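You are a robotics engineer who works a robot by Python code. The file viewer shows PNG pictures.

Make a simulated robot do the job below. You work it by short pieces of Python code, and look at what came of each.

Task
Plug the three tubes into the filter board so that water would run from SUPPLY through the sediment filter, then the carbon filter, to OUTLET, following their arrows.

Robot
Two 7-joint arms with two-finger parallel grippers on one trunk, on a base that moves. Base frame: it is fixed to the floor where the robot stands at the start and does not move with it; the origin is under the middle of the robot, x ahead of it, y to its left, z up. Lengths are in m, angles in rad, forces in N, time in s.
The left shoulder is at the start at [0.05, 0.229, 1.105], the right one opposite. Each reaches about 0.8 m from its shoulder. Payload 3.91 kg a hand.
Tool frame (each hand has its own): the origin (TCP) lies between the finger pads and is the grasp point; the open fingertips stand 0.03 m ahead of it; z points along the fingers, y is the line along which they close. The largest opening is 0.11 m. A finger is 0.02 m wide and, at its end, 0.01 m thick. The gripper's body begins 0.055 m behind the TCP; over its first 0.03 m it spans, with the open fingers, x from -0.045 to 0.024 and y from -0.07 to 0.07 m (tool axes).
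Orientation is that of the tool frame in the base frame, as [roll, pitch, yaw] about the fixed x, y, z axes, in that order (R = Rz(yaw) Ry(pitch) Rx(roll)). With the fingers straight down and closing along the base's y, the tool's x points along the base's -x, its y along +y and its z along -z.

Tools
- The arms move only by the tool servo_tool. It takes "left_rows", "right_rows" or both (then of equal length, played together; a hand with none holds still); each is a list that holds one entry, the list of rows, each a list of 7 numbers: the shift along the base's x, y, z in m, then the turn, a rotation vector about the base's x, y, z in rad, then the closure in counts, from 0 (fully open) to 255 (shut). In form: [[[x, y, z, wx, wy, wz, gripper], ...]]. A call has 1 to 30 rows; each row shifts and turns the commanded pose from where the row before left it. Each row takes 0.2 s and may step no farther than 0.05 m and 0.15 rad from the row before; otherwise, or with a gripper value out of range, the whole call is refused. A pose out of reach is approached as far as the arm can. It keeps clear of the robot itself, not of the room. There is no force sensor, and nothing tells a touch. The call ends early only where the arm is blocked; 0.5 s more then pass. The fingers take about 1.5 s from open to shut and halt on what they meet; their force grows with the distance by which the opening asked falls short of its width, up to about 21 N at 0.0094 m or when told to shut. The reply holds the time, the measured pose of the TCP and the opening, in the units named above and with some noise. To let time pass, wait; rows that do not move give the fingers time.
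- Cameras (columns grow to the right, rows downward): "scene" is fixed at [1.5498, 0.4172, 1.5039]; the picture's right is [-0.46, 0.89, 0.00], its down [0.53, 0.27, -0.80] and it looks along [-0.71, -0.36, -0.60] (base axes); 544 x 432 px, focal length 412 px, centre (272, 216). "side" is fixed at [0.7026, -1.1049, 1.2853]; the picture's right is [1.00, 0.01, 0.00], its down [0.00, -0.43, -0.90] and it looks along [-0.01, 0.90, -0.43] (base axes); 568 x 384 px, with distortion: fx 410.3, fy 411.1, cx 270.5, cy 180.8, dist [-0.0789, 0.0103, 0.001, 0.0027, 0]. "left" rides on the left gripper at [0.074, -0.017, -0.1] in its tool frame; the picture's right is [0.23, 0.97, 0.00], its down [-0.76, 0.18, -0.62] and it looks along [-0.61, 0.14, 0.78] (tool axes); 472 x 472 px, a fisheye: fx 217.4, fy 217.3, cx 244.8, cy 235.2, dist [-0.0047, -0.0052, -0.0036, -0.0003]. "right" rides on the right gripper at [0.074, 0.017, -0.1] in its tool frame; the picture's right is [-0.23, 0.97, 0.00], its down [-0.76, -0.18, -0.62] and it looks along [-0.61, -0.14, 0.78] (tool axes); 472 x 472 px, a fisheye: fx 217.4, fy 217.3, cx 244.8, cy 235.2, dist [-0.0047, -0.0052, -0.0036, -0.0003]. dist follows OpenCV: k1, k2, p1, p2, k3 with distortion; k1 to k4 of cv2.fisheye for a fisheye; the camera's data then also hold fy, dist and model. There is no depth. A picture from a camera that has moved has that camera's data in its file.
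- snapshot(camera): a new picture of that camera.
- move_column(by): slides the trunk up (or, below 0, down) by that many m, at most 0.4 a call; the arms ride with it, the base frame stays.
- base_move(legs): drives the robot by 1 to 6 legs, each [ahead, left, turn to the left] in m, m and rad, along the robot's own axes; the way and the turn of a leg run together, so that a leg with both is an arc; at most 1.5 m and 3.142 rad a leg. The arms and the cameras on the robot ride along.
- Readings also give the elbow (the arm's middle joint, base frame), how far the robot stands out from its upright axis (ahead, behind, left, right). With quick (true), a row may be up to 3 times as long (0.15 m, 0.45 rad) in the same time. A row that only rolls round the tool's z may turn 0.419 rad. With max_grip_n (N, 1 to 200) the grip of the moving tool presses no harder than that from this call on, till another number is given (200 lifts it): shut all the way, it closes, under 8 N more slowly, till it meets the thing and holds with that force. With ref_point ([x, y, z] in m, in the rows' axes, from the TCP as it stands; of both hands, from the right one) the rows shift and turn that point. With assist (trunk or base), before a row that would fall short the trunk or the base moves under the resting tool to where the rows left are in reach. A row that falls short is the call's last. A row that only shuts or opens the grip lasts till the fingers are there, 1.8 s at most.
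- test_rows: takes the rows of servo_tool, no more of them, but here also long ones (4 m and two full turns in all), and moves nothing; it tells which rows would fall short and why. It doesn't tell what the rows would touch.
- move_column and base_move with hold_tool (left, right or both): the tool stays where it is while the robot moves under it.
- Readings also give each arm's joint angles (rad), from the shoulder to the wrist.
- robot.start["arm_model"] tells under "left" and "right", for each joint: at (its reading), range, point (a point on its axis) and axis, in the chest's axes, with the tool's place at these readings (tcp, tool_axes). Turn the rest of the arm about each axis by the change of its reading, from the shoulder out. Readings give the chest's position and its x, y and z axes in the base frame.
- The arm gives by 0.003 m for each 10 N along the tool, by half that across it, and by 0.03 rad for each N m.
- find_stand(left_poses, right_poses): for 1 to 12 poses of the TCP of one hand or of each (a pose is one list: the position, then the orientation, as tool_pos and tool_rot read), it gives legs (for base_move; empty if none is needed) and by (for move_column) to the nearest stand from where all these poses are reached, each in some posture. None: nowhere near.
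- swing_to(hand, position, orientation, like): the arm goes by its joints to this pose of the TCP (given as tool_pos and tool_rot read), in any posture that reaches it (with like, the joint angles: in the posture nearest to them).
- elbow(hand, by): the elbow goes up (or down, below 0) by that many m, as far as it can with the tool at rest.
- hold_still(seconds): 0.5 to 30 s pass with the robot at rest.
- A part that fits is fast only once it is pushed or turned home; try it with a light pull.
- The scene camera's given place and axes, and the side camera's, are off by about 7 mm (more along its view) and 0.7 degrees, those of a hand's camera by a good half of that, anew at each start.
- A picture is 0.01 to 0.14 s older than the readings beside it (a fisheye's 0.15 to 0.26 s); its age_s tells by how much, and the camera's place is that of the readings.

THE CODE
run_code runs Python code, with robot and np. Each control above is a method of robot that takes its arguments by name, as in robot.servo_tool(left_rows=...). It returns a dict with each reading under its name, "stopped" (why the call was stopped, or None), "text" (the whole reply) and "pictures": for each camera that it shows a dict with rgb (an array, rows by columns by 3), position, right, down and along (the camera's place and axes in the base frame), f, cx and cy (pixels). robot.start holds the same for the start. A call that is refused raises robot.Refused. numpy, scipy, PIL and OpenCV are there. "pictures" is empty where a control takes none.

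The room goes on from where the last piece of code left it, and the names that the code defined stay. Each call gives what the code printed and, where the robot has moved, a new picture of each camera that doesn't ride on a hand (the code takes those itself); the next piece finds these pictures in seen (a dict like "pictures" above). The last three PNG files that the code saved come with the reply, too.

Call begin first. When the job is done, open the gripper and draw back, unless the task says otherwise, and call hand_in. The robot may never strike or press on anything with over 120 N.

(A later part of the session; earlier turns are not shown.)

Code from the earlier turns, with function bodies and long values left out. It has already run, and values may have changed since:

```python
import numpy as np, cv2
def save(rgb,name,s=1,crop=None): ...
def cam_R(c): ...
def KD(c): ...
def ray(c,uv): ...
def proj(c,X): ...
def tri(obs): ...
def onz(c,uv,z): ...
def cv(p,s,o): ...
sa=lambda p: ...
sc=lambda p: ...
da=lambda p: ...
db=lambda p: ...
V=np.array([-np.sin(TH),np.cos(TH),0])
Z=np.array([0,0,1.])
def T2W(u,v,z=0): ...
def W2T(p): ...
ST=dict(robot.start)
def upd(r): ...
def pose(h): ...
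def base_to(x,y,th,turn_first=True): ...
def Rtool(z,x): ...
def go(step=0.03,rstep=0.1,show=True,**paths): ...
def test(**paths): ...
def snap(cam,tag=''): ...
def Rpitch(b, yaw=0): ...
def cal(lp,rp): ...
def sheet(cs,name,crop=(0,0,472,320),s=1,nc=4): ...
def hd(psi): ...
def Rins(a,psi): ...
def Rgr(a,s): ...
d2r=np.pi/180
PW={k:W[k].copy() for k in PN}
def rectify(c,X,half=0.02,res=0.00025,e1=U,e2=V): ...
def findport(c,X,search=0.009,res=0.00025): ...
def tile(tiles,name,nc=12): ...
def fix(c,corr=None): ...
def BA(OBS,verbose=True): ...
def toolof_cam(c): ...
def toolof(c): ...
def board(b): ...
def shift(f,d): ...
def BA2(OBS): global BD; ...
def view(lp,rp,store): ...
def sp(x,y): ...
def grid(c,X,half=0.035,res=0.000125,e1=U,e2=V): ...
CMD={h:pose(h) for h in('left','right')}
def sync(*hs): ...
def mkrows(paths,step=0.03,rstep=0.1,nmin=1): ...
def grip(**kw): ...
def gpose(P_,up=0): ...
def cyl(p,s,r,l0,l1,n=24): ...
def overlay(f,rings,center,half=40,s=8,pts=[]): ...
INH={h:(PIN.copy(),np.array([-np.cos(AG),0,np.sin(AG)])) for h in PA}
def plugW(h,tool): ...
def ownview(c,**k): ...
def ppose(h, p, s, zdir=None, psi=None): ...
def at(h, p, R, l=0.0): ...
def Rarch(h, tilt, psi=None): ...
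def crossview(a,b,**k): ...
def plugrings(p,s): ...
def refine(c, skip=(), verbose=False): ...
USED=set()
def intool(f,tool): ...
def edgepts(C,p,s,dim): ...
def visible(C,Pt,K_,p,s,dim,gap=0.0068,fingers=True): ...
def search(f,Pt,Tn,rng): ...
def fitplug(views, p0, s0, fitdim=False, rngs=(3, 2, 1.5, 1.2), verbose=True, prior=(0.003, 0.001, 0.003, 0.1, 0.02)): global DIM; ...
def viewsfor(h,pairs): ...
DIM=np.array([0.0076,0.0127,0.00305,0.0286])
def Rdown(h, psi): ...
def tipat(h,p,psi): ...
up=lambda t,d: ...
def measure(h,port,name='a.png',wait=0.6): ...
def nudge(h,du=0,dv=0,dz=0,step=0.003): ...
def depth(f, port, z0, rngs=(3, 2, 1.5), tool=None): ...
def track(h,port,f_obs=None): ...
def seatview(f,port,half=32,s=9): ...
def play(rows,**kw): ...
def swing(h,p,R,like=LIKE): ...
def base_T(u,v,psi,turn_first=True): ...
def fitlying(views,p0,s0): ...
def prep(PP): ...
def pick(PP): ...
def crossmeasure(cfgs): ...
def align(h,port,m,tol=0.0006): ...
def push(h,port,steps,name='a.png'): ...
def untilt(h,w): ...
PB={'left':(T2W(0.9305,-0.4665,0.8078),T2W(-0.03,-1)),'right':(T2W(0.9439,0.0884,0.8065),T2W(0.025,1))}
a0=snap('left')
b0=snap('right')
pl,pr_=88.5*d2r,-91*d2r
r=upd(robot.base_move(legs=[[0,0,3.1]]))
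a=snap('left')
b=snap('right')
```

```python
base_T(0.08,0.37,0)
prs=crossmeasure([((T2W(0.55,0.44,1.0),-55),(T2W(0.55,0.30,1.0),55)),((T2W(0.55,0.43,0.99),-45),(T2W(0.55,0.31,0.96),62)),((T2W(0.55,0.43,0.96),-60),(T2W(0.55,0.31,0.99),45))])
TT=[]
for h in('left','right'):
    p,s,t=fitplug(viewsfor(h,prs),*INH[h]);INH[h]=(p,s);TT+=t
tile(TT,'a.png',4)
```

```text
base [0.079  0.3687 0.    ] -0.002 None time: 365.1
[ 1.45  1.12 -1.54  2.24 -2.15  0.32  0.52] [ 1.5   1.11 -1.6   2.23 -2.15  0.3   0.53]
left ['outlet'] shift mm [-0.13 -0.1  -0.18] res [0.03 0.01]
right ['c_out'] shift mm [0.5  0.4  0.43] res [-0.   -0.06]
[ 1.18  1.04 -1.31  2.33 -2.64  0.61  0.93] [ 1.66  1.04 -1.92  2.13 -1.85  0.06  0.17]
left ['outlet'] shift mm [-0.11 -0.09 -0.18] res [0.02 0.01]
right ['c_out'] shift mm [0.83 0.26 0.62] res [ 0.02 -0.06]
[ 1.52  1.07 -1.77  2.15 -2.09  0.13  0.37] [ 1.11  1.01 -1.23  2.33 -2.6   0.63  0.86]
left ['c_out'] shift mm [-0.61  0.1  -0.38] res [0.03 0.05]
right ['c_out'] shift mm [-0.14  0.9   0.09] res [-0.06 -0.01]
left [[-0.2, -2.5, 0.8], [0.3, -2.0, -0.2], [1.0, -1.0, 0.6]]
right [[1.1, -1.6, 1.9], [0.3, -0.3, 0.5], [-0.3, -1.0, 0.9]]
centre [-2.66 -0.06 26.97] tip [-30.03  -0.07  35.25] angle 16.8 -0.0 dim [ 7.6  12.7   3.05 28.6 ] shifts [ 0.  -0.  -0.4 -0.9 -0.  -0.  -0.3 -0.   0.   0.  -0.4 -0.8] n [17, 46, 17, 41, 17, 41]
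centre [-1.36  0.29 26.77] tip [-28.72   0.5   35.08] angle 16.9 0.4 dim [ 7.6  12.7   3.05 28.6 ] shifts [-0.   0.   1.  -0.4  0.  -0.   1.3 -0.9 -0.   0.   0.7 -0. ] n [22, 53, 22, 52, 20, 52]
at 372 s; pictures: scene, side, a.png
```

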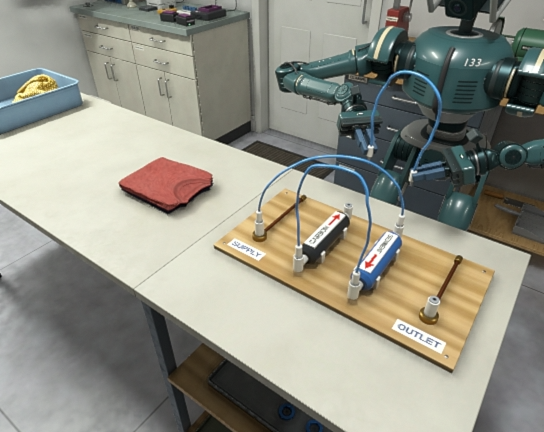

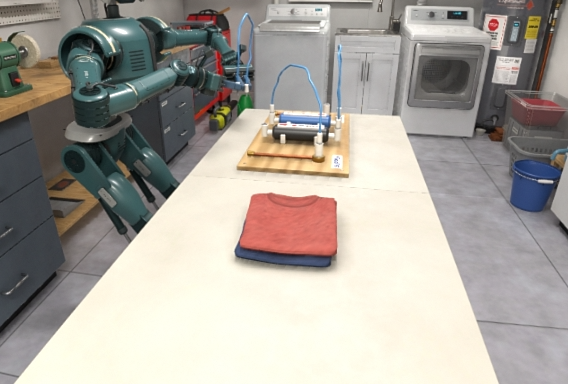

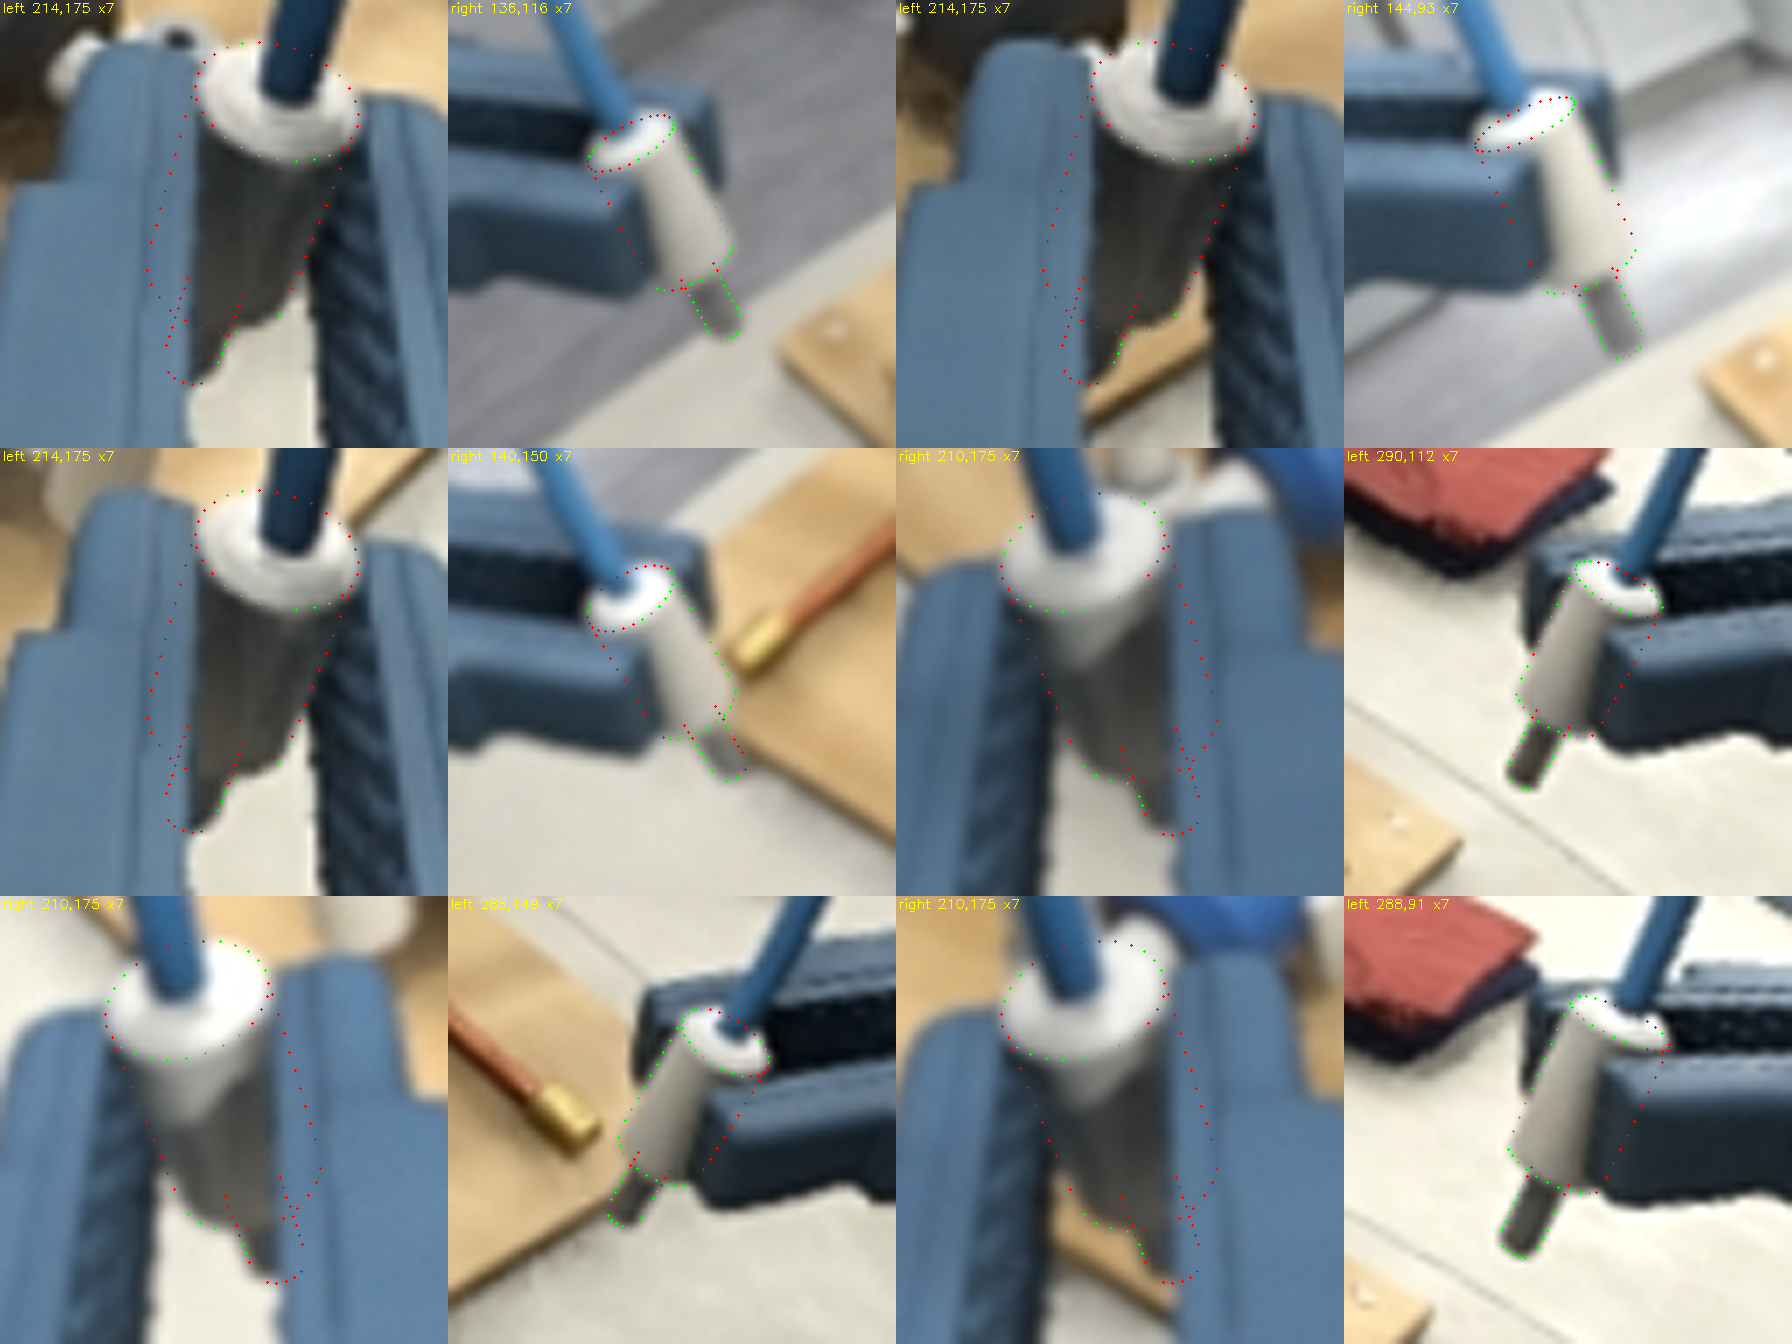

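```python
tl=tipat('left',T2W(0.572,0.425,0.925),-45*d2r);tr=tipat('right',PW['c_out']+Z*0.03,45*d2r)
r=test(left=[up(tl,0.01),tl,tl],right=[up(tr,0.03),tr,up(tr,-0.055)])
if 'every row' in r['text']:
    go(step=0.015,rstep=0.06,left=[up(tl,0.01),tl],right=[up(tr,0.03),tr])
    go(step=0.008,right=tipat('right',PW['c_out']+Z*0.010,45*d2r))
    print(W2T(np.array(ST['left_elbow'])),W2T(np.array(ST['right_elbow'])))
    m=measure('right','c_out')
    sheet([m[3],m[4]],'b.png',(0,0,472,320),2,2)
```

```text
every row is in reach
left T [0.5545 0.4455 0.9638] err mm [ 0.7  2.7 -0.2] rot [-0.001  0.002 -0.005] q [ 1.    0.98 -1.22  2.22 -2.7   0.53  0.84] open 0.0136
right T [0.6182 0.2897 0.9405] err mm [-2.2  0.3  0.1] rot [-0.002  0.001 -0.005] q [ 1.07  0.87 -1.3   1.95 -2.58  0.39  0.71] open 0.0136
right T [0.6191 0.2886 0.9214] err mm [-1.5 -0.9  1. ] rot [-0.001  0.004 -0.002] q [ 0.99  0.86 -1.25  1.92 -2.59  0.37  0.66] open 0.0136
[0.2947 0.8435 0.9996] [ 0.3164 -0.084   0.9854]
left ['c_out', 'outlet'] shift mm [ 0.05  0.02 -0.84] res [-0.04  0.    0.06  0.04]
centre [-1.36  0.16 26.88] tip [-28.69   0.4   35.28] angle 17.1 0.5 dim [ 7.6  12.7   3.05 28.6 ] shifts [-0.   0.  -0.1 -1.3] n [22, 45]
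tip-port (u,v,z) mm: fit [-0.99 -0.9  10.42] own [-1.06 -1.11 10.45] cmd [-0. -0. 10.] dir [-0.0009 -0.0006 -1.    ]
at 377 s; pictures: scene, side, a.png, b.png
```

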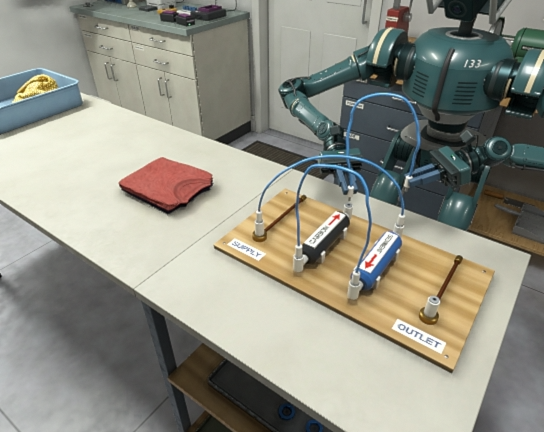

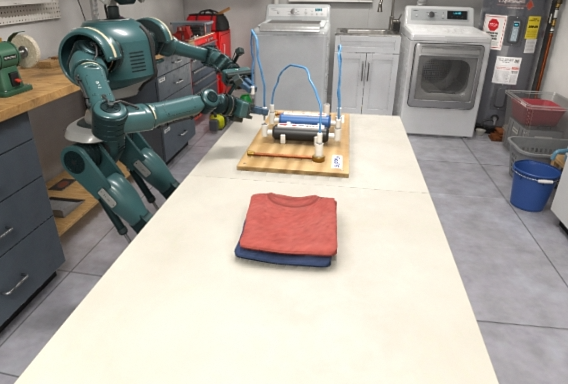

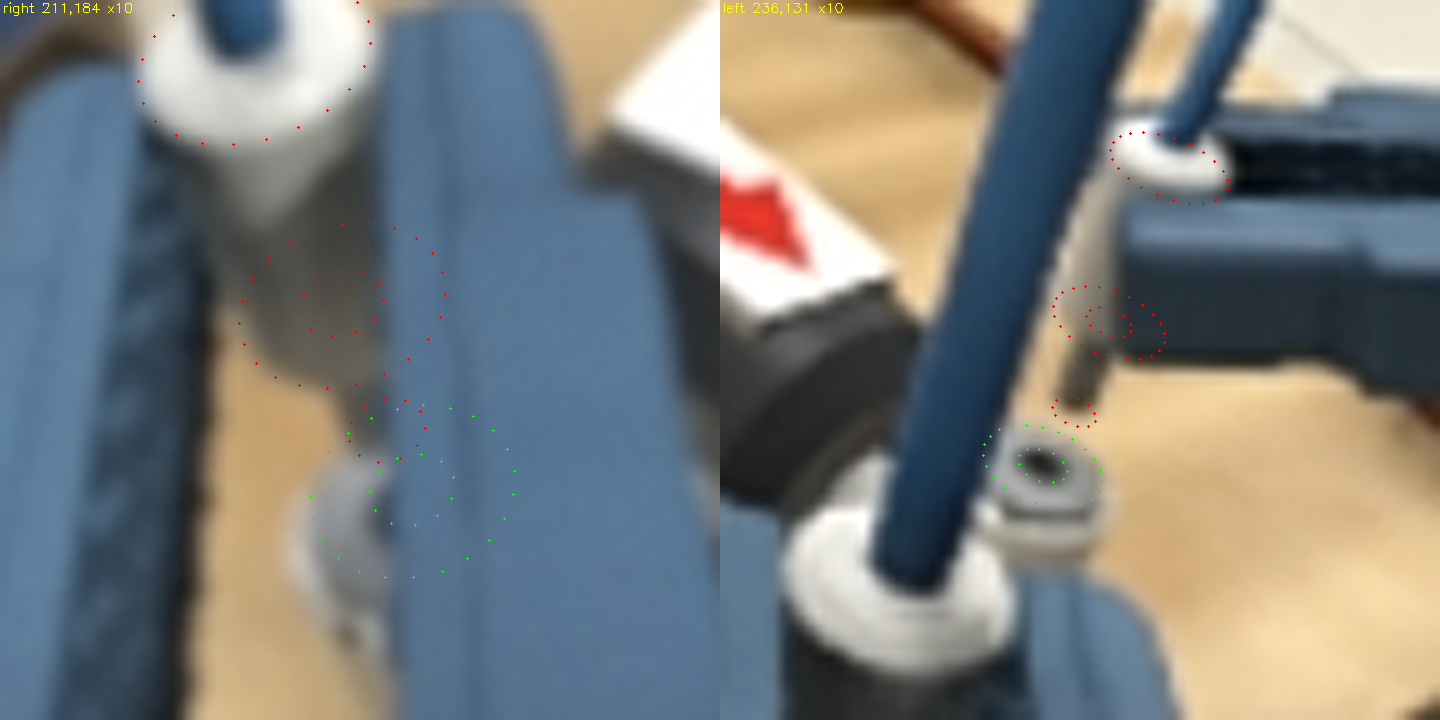

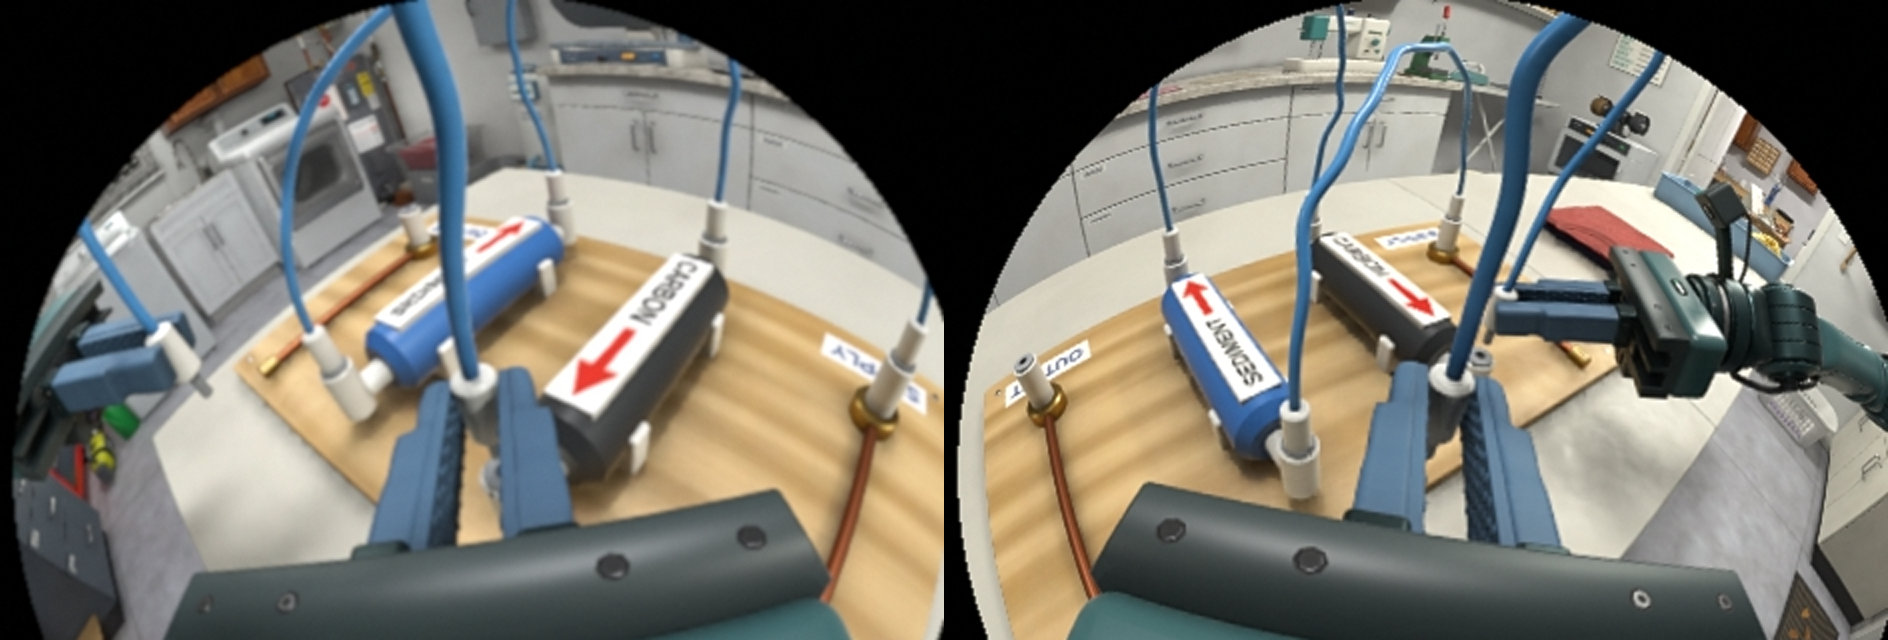

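```python
m,ok=align('right','c_out',m)
if ok: push('right','c_out',(-6,-3,-3,-3))
print(ST['right_joint angles'])
```

```text
left ['outlet'] shift mm [-0.32 -0.04 -0.62] res [0.04 0.05]
centre [-1.02  0.27 26.43] tip [-28.23   0.43  35.23] angle 17.9 0.3 dim [ 7.6  12.7   3.05 28.6 ] shifts [ 0.   0.   0.4 -0.6] n [25, 28]
tip-port (u,v,z) mm: fit [1.52 2.8  3.63] own [1.36 2.55 3.21] cmd [0.99 0.9  3.08] dir [ 0.0081  0.011  -0.9999]
left ['outlet'] shift mm [-0.32 -0.04 -0.62] res [0.04 0.05]
centre [-1.43  0.18 26.93] tip [-28.8    0.38  35.23] angle 16.9 0.4 dim [ 7.6  12.7   3.05 28.6 ] shifts [-0.   0.  -0.  -1.3] n [22, 43]
tip-port (u,v,z) mm: fit [-1.37 -0.78  2.39] own [-1.37 -0.95  2.51] cmd [-0.53 -1.9   2.95] dir [-0.0047 -0.0027 -1.    ]
left ['outlet'] shift mm [-0.3  -0.41 -0.66] res [0.08 0.04]
centre [-1.07  0.22 26.57] tip [-28.26   0.26  35.42] angle 18.0 0.1 dim [ 7.6  12.7   3.05 28.6 ] shifts [-0.   0.   0.4 -0.9] n [25, 45]
tip-port (u,v,z) mm: fit [0.39 0.14 4.21] own [ 0.23 -0.35  3.87] cmd [ 0.84 -1.12  4.06] dir [ 0.0072  0.0155 -0.9999]
cmd tip z -1.9  read [ 0.2 -1.  -2. ]  seen tip z 0.8 side -0.0 (q 98) rot [-0.002  0.003 -0.004] open 0.0136
cmd tip z -4.9  read [-0.  -0.5 -3.9]  seen tip z -0.5 side -0.3 (q 89) rot [ 0.     0.003 -0.001] open 0.0136
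cmd tip z -7.9  read [ 0.3 -0.4 -6.2]  seen tip z -4.0 side -0.9 (q 88) rot [ 0.003 -0.005 -0.001] open 0.0136
cmd tip z -10.9  read [ 0.4 -0.7 -9.3]  seen tip z -7.3 side -0.9 (q 84) rot [ 0.002 -0.004 -0.002] open 0.0136
[0.888, 0.827, -1.187, 1.89, -2.59, 0.347, 0.59]
at 386 s; pictures: scene, side, b.png, a.png
```

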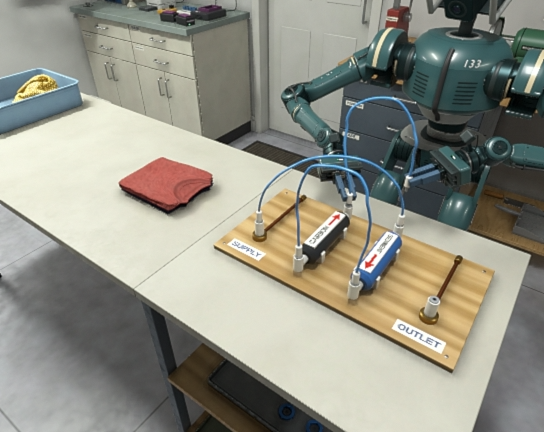

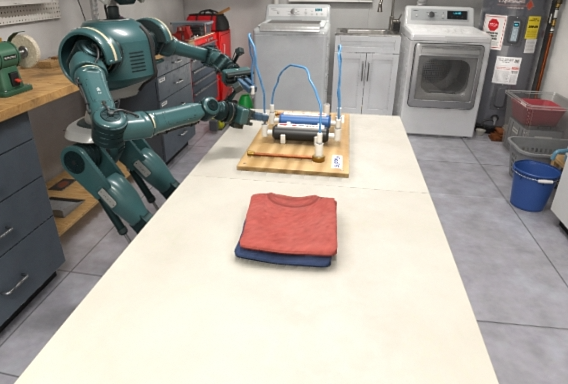

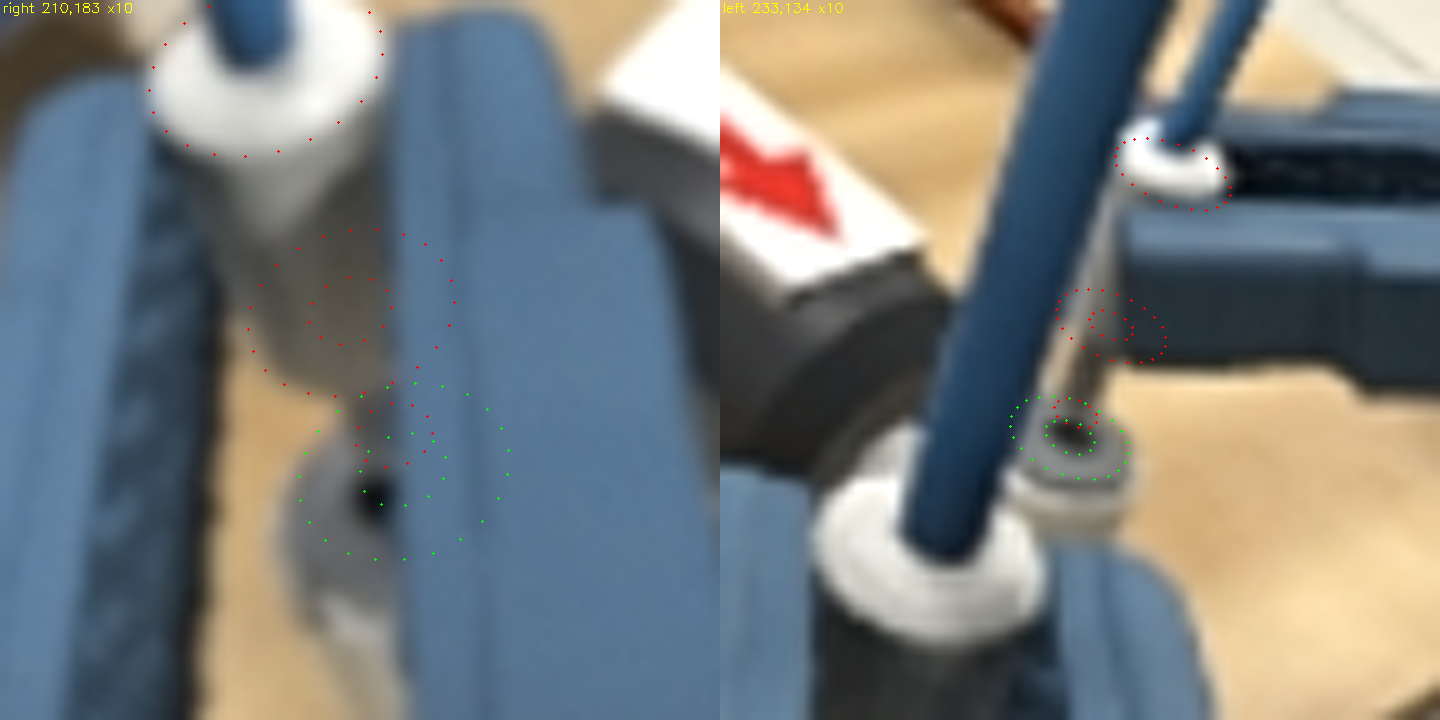

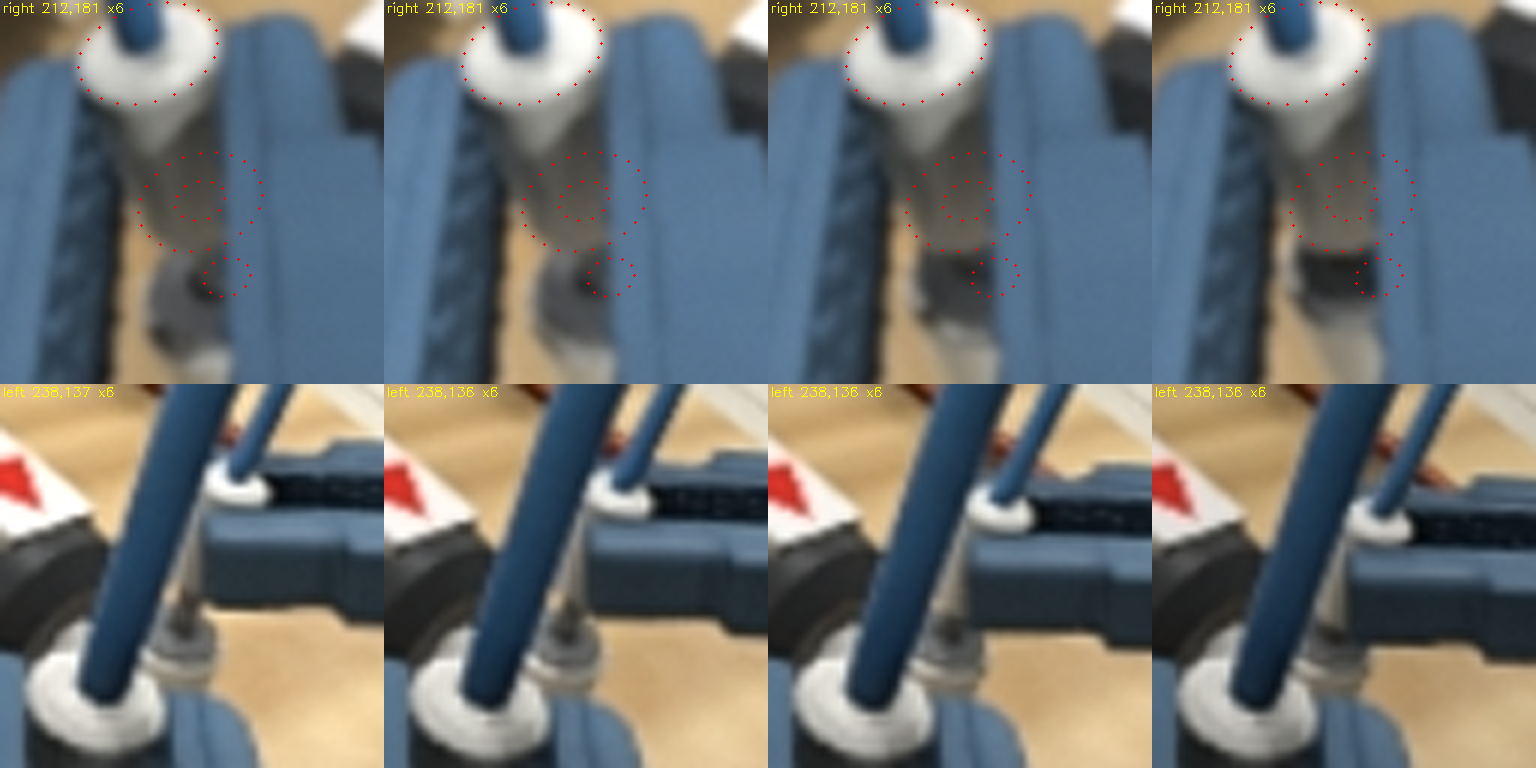

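```python
nudge('right',-0.4,0.4,0)
push('right','c_out',(-3,-3,-2,-2))
```

```text
cmd tip z -13.9  read [ -0.5  -1.2 -11. ]  seen tip z -8.6 side -0.3 (q 88) rot [ 0.003 -0.007 -0.002] open 0.0136
cmd tip z -16.9  read [  0.7  -0.9 -11.6]  seen tip z -10.0 side -0.9 (q 90) rot [ 0.003 -0.012 -0.002] open 0.0136
cmd tip z -18.9  read [  0.1  -1.1 -12. ]  seen tip z -10.0 side -0.9 (q 90) rot [ 0.006 -0.015 -0.002] open 0.0136
cmd tip z -20.9  read [ -0.1  -0.6 -12.1]  seen tip z -10.3 side -0.9 (q 87) rot [ 0.008 -0.016 -0.001] open 0.0136
at 391 s; pictures: scene, side, a.png
```

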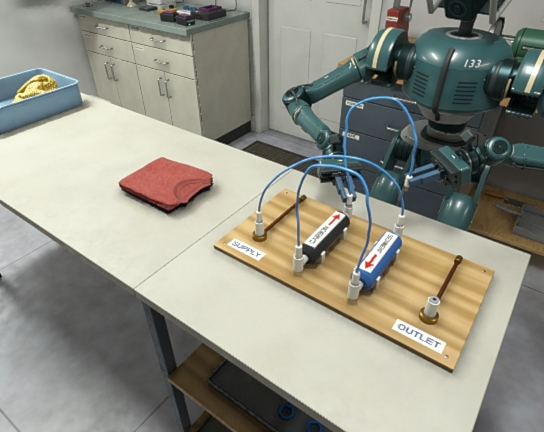

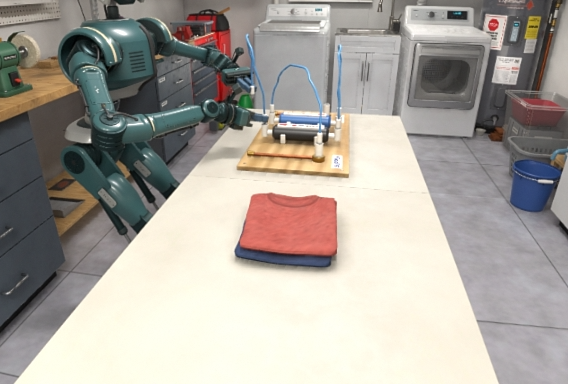

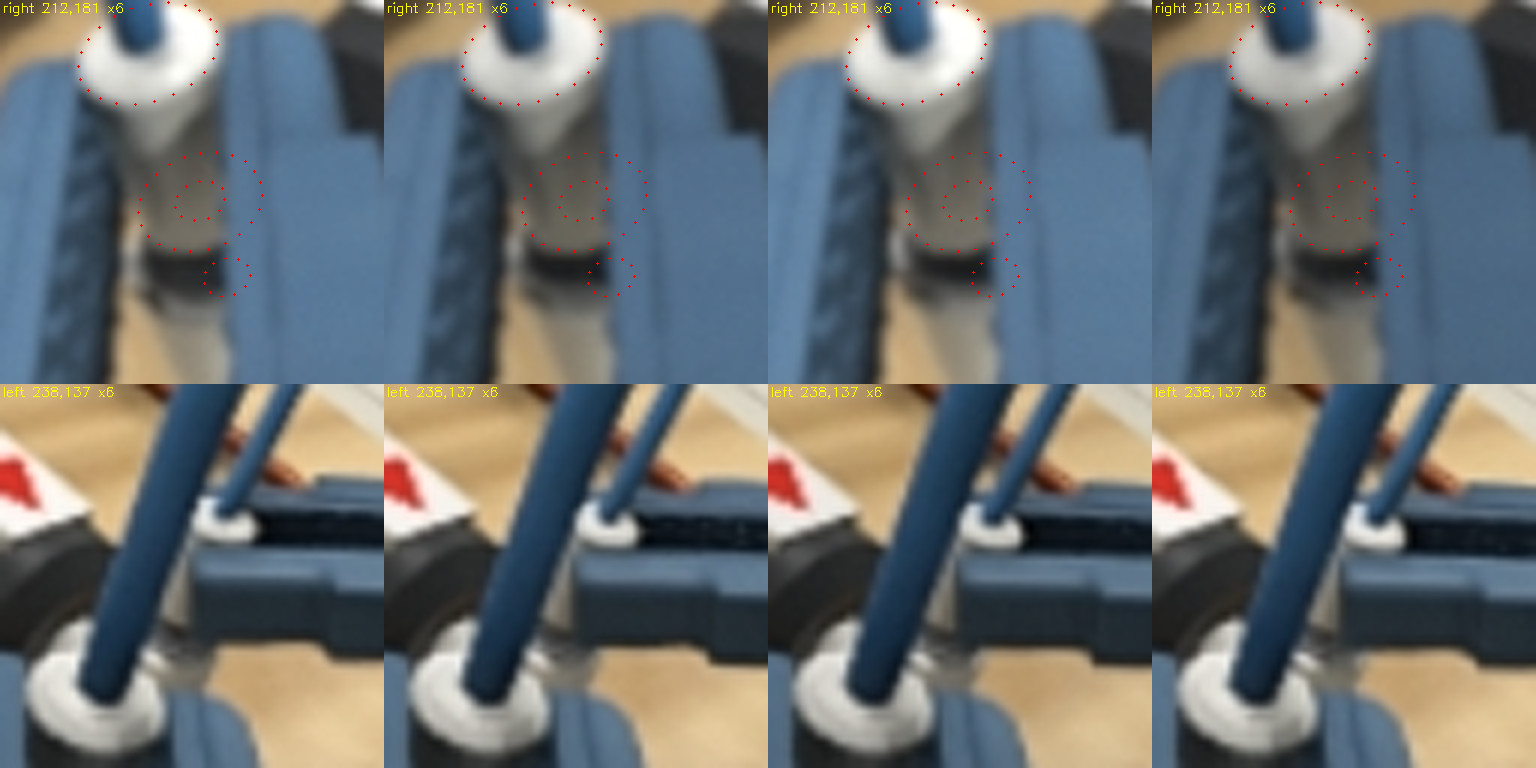

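```python
untilt('right',[-0.006,0.012,0])
push('right','c_out',(-0.1,-1.5,-1.5))
```

```text
cmd tip z -21.0  read [ -0.1  -1.3 -12.7]  seen tip z -10.7 side -0.9 (q 91) rot [ 0.002 -0.018 -0.   ] open 0.0136
cmd tip z -22.5  read [ -0.3  -0.8 -15.9]  seen tip z -14.5 side -0.6 (q 84) rot [ 0.001 -0.015  0.001] open 0.0136
cmd tip z -24.0  read [  1.   -0.2 -16.7]  seen tip z -14.9 side -0.6 (q 84) rot [ 0.001 -0.017 -0.002] open 0.0136
at 395 s; pictures: scene, side, a.png
```

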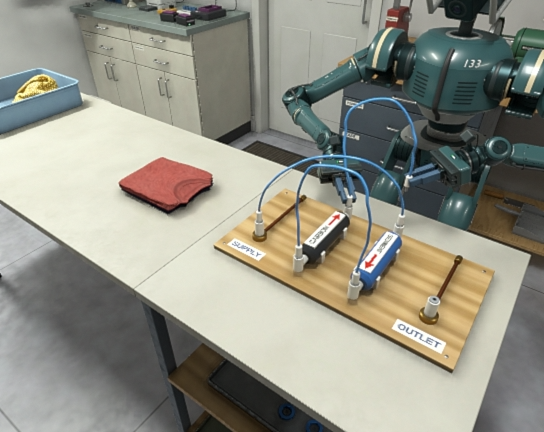

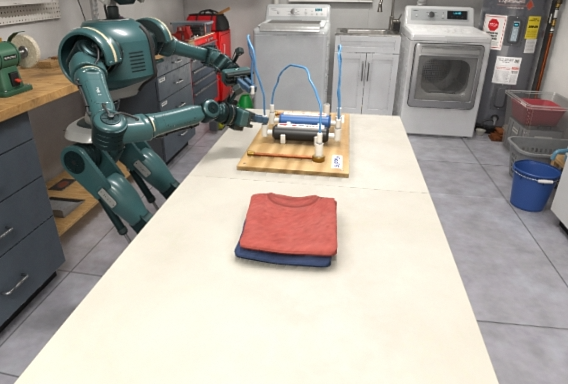

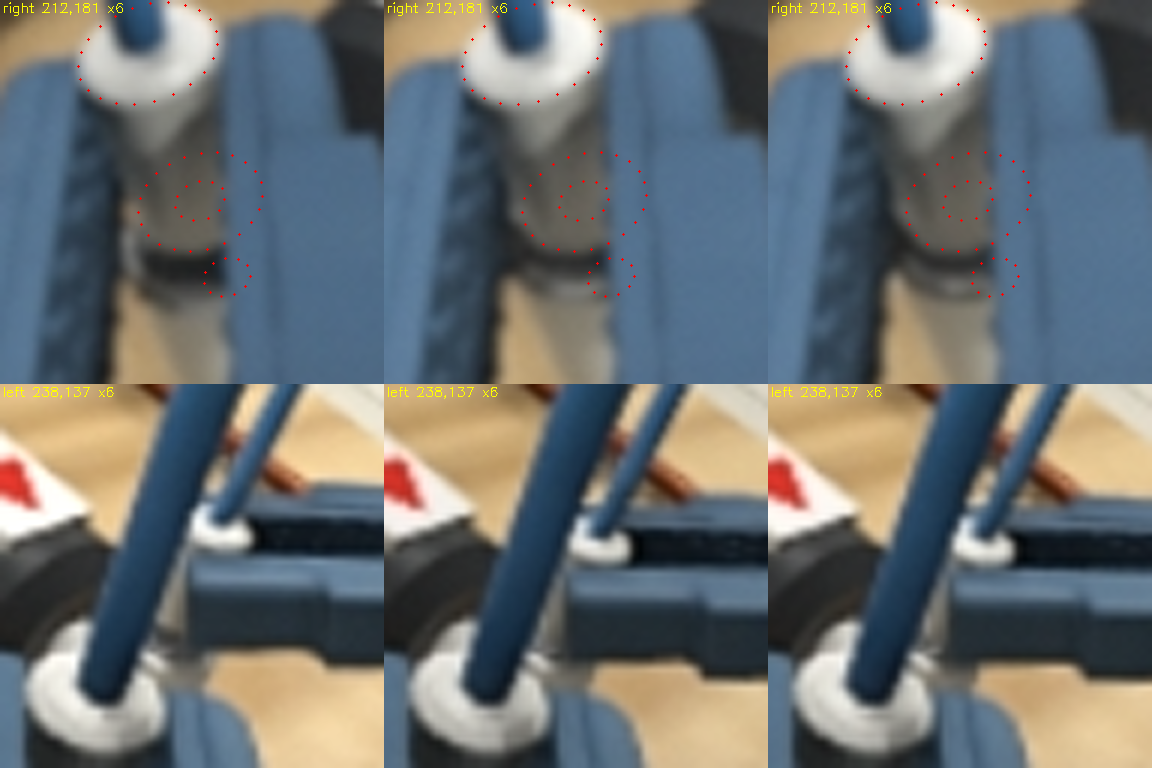

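```python
push('right','c_out',(-1.2,),'b.png')
nudge('right',0,0,5,step=0.0015);untilt('right',[0.006,-0.012,0])
push('right','c_out',(3,4,-3.5))
USED.add('c_out')
grip(right=0.045)
p,R=CMD['right']
go(step=0.01,right=(p-hd(45*d2r)*0.035+Z*0.006,R))
upd(robot.hold_still(seconds=0.6))
a=refine(snap('left'));b=refine(snap('right'))
print(depth(a,'c_out',0.0254),depth(b,'c_out',0.0254))
tile([seatview(a,'c_out'),seatview(b,'c_out')],'c.png',2)
```

```text
cmd tip z -25.2  read [  0.8  -0.2 -16.3]  seen tip z -14.7 side -0.6 (q 90) rot [ 0.002 -0.018 -0.   ] open 0.0136
cmd tip z -17.2  read [  0.3  -1.  -16.6]  seen tip z -15.0 side -0.6 (q 85) rot [-0.005 -0.001  0.001] open 0.0136
cmd tip z -13.2  read [  0.6  -0.4 -16.2]  seen tip z -15.0 side -0.6 (q 88) rot [-0.011  0.008 -0.002] open 0.0136
cmd tip z -16.7  read [  0.1  -0.8 -16.3]  seen tip z -14.7 side -0.9 (q 80) rot [-0.005  0.     0.001] open 0.0136
{'right': 0.0446}
right T [0.5942 0.265  0.8984] err mm [-1.7  1.  -1.3] rot [-0.005 -0.    -0.001] q [ 0.8   0.93 -1.12  1.99 -2.56  0.34  0.54] open 0.0446
(np.float64(58.5429541616642), np.float64(0.026799999999999984), np.float64(0.000599999999999999)) (np.float64(49.4528884008846), np.float64(0.024399999999999988), np.float64(-0.0006000000000000007))
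at 404 s; pictures: scene, side, b.png, a.png, c.png
```

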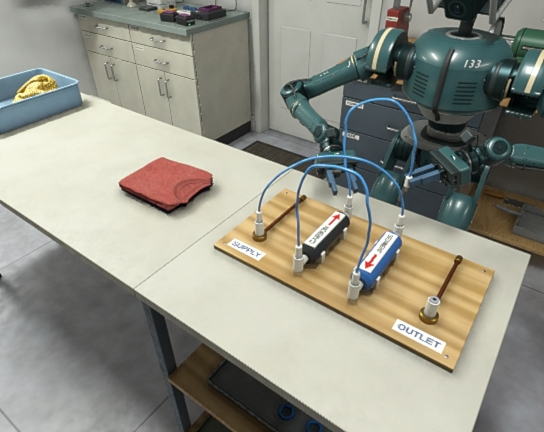

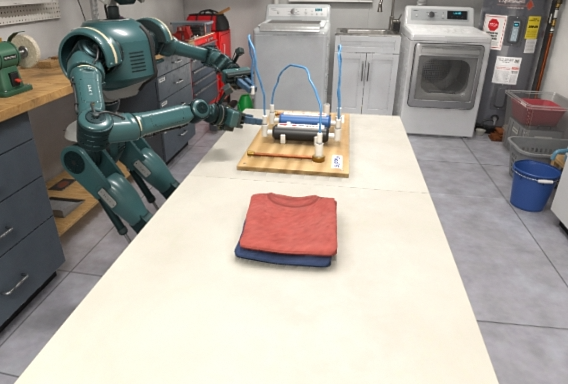

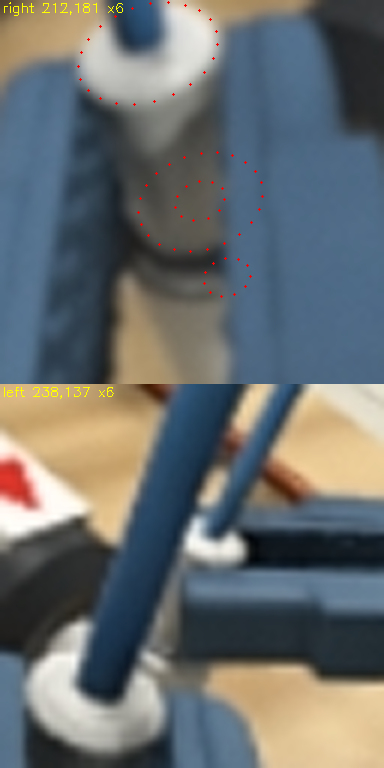

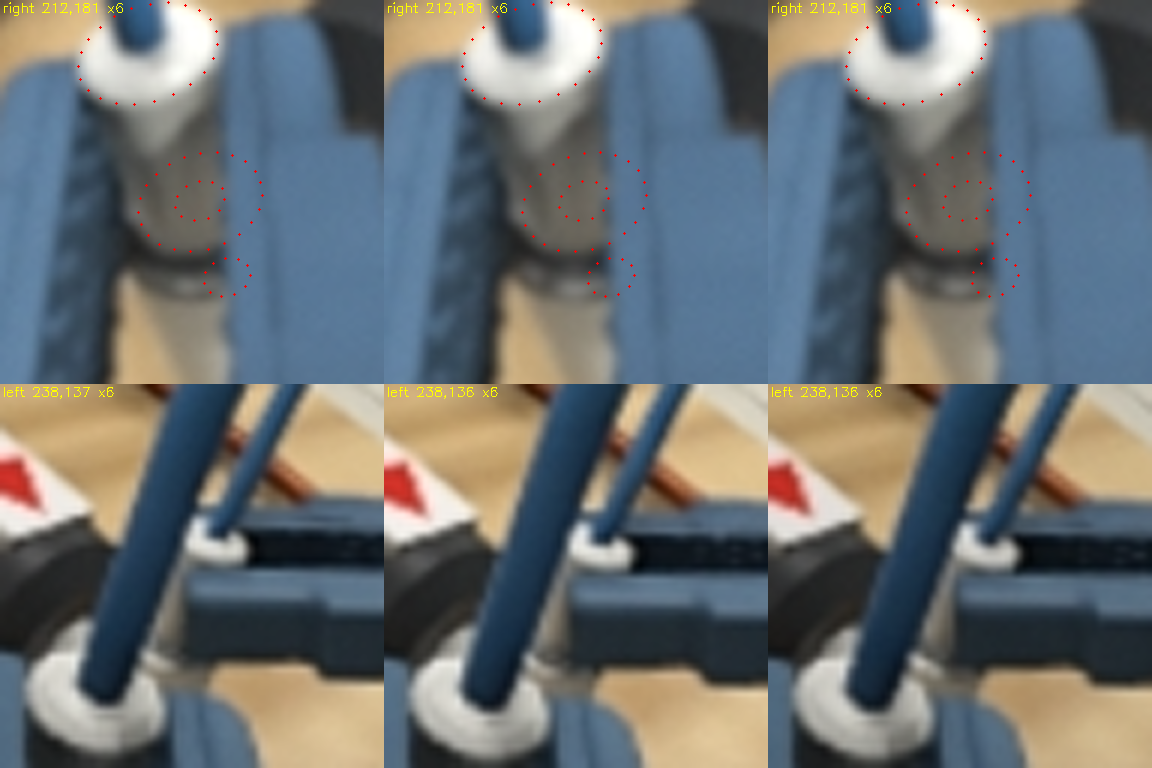

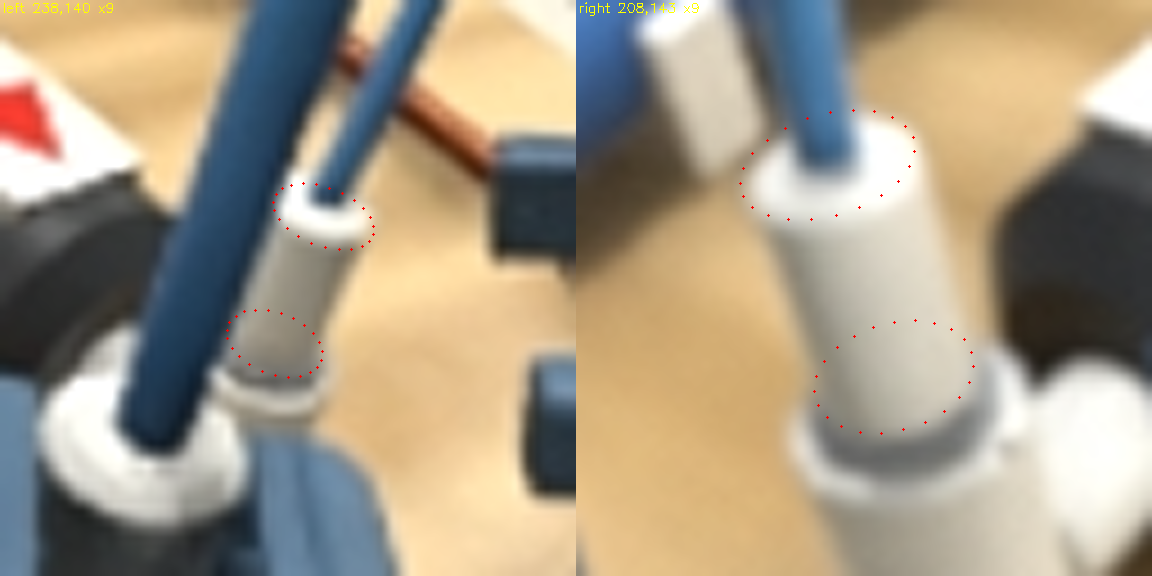

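```python
p,R=CMD['right']
go(step=0.02,rstep=0.08,right=[(p-hd(45*d2r)*0.02+Z*0.05,R),(T2W(0.52,0.14,1.02),Rins(40*d2r,70*d2r)),(T2W(0.44,0.08,1.08),Rgr(0,-V))])
t1=tipat('left',T2W(0.565,0.46,0.97),-52*d2r);t2=tipat('left',T2W(0.58,0.56,1.0),-70*d2r)
r=test(left=[t1,t2])
if 'every row' in r['text']: go(step=0.015,rstep=0.05,left=[t1,t2])
```

```text
right T [0.4392 0.0796 1.079 ] err mm [-0.8 -0.3 -1. ] rot [-0.001 -0.002  0.002] q [ 1.86  1.14 -1.31  2.02 -1.22  1.97 -0.61] open 0.0446
every row is in reach
left T [0.5693 0.5867 1.0408] err mm [-1.5  3.5  1.8] rot [-0.007 -0.001 -0.003] q [ 1.23  1.26 -1.18  1.8  -0.59  0.8  -1.14] open 0.0136
at 411 s; pictures: scene, side
```

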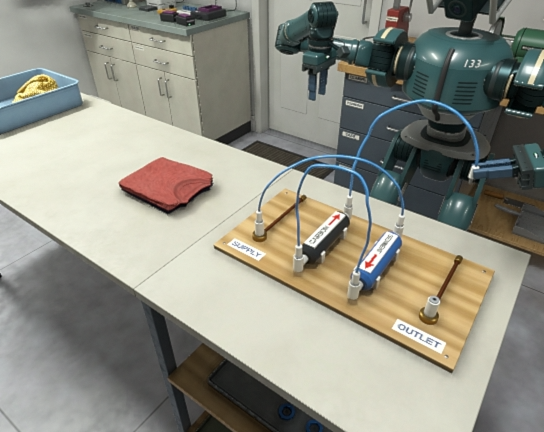

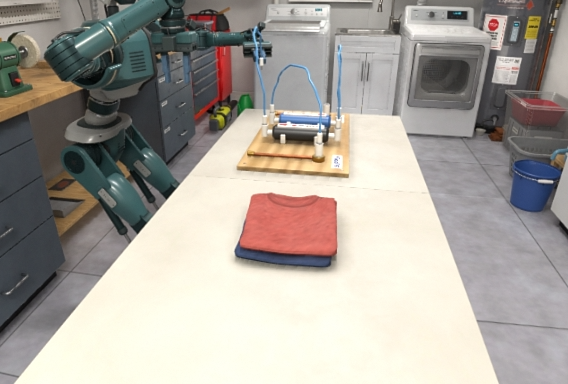

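```python
base_T(0.19,0.445,0)
print(W2T(pose('left')[0]))
t1=tipat('left',T2W(0.76,0.615,0.99),-72*d2r);t2=tipat('left',PW['outlet']+Z*0.07,-72*d2r);t3=tipat('left',PW['outlet']-Z*0.03,-72*d2r)
r=test(left=[t1,t2,t3])
if 'every row' in r['text']: go(step=0.012,rstep=0.05,left=[t1,t2])
upd(robot.hold_still(seconds=0.6))
a=snap('left');b=snap('right');sheet([a,b],'b.png',(0,0,472,320),2,2)
```

```text
STOPPED: stopped in leg 1: the robot was blocked (the scanner: something stands in the base's way); the commanded pose is now the measured one
base [0.1811 0.4428 0.    ] 0.001 stopped in leg 1: the robot was blocked (the scanner: something stands in the base's way); the commanded pose is now the measured one time: 417.0
[0.67   0.6565 1.0401]
every row is in reach
left T [0.8238 0.6202 0.9818] err mm [1.  0.3 0.1] rot [-0.006 -0.     0.001] q [ 1.26  0.69 -1.18  1.   -0.66  1.03 -1.35] open 0.0136
at 421 s; pictures: scene, side, b.png
```

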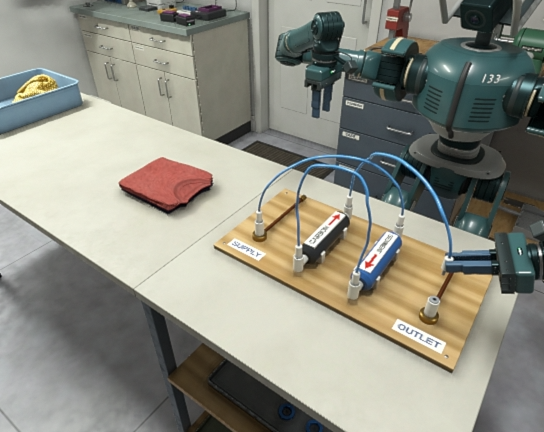

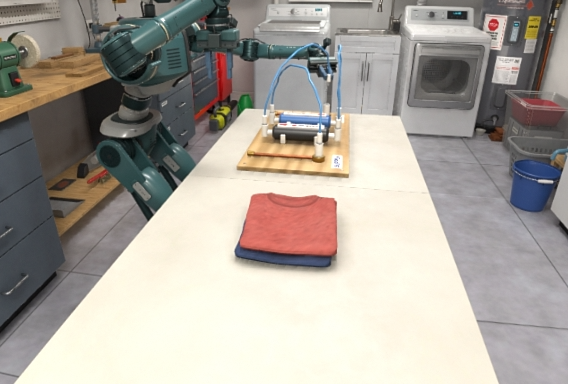

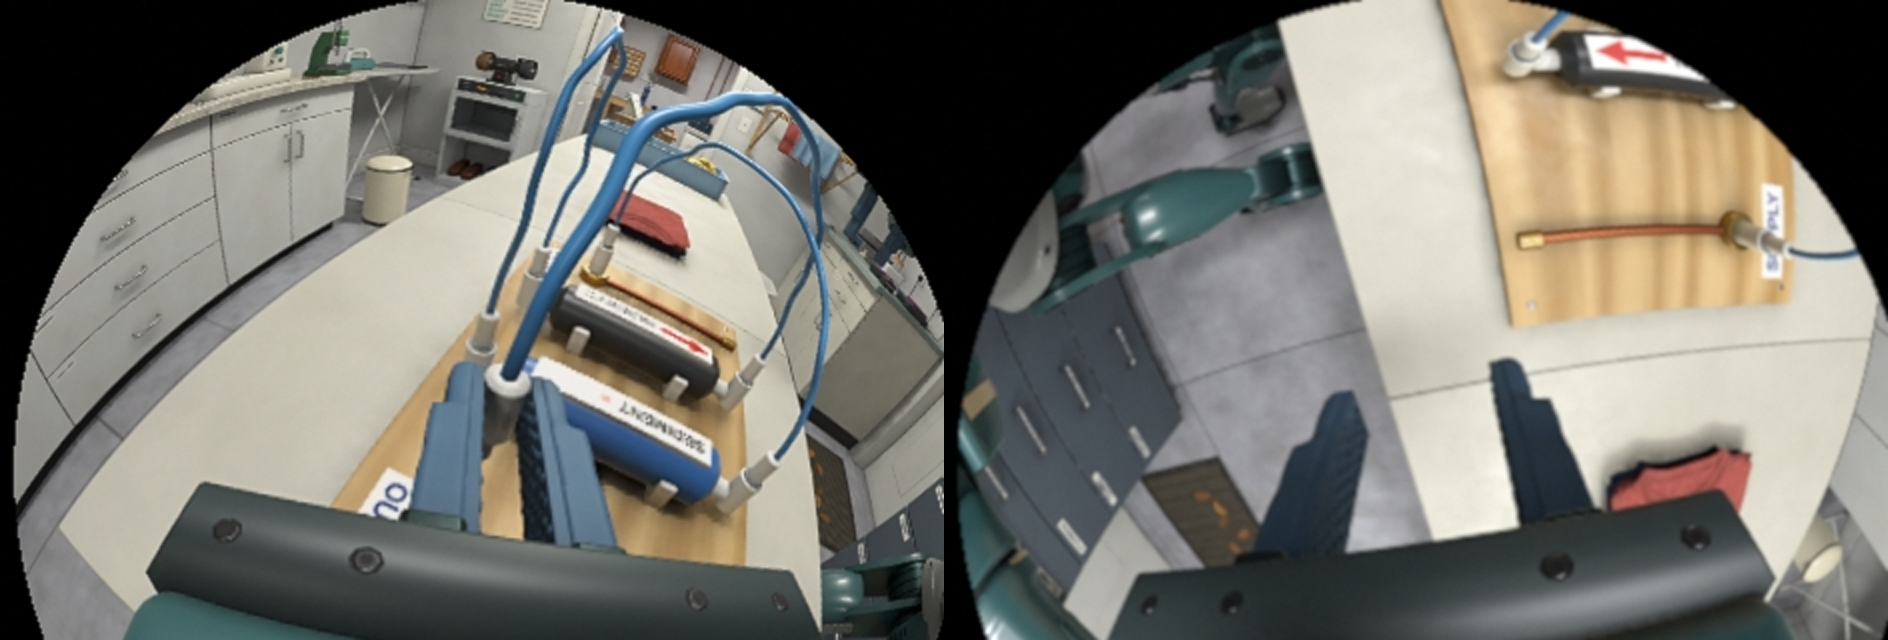

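```python
PS=-72*d2r;Rl=Rdown('left',PS);yl=Rl[:,1]
E=[];ims=[]
for back,lat,upz in[(0.0,0.008,0.015),(0.05,0.02,0.012),(0.03,0.02,0.012),(0.0,0.008,0.008),(0.0,0.006,0.005)]:
    go(step=0.008,show=False,left=tipat('left',PW['outlet']-hd(PS)*back-yl*lat+Z*upz,PS));upd(robot.hold_still(seconds=0.6))
    c=snap('left');f0=fix(c);f=refine(c,verbose=True)
    tip=f['tool'][0]+f['tool'][1]@(INH['left'][0]+INH['left'][1]*DIM[3]);tc=CMD['left'][0]+CMD['left'][1]@(INH['left'][0]+INH['left'][1]*DIM[3])
    E.append(tip-tc);print(f['nport'],'true-cmd',np.round(W2T(tip-tc)*1e3,2))
    ims.append(overlay(f,plugrings(*plugW('left',f['tool']))+[(cyl(PW['outlet'],Z,0.0035,0,0,12)[0],(0,255,0)),(cyl(PW['outlet'],Z,0.0085,0,0)[0],(0,255,0))],PW['outlet']+Z*0.015,half=36,s=6))
tile(ims,'a.png',3)
```

```text
0 true-cmd [ 1.08 -0.31  1.86]
0 true-cmd [ 1.19 -0.23  1.7 ]
0 true-cmd [ 0.53  0.57 -0.36]
0 true-cmd [ 1.39 -0.31  1.92]
0 true-cmd [ 0.36 -0.5   0.94]
at 432 s; pictures: scene, side, a.png
```

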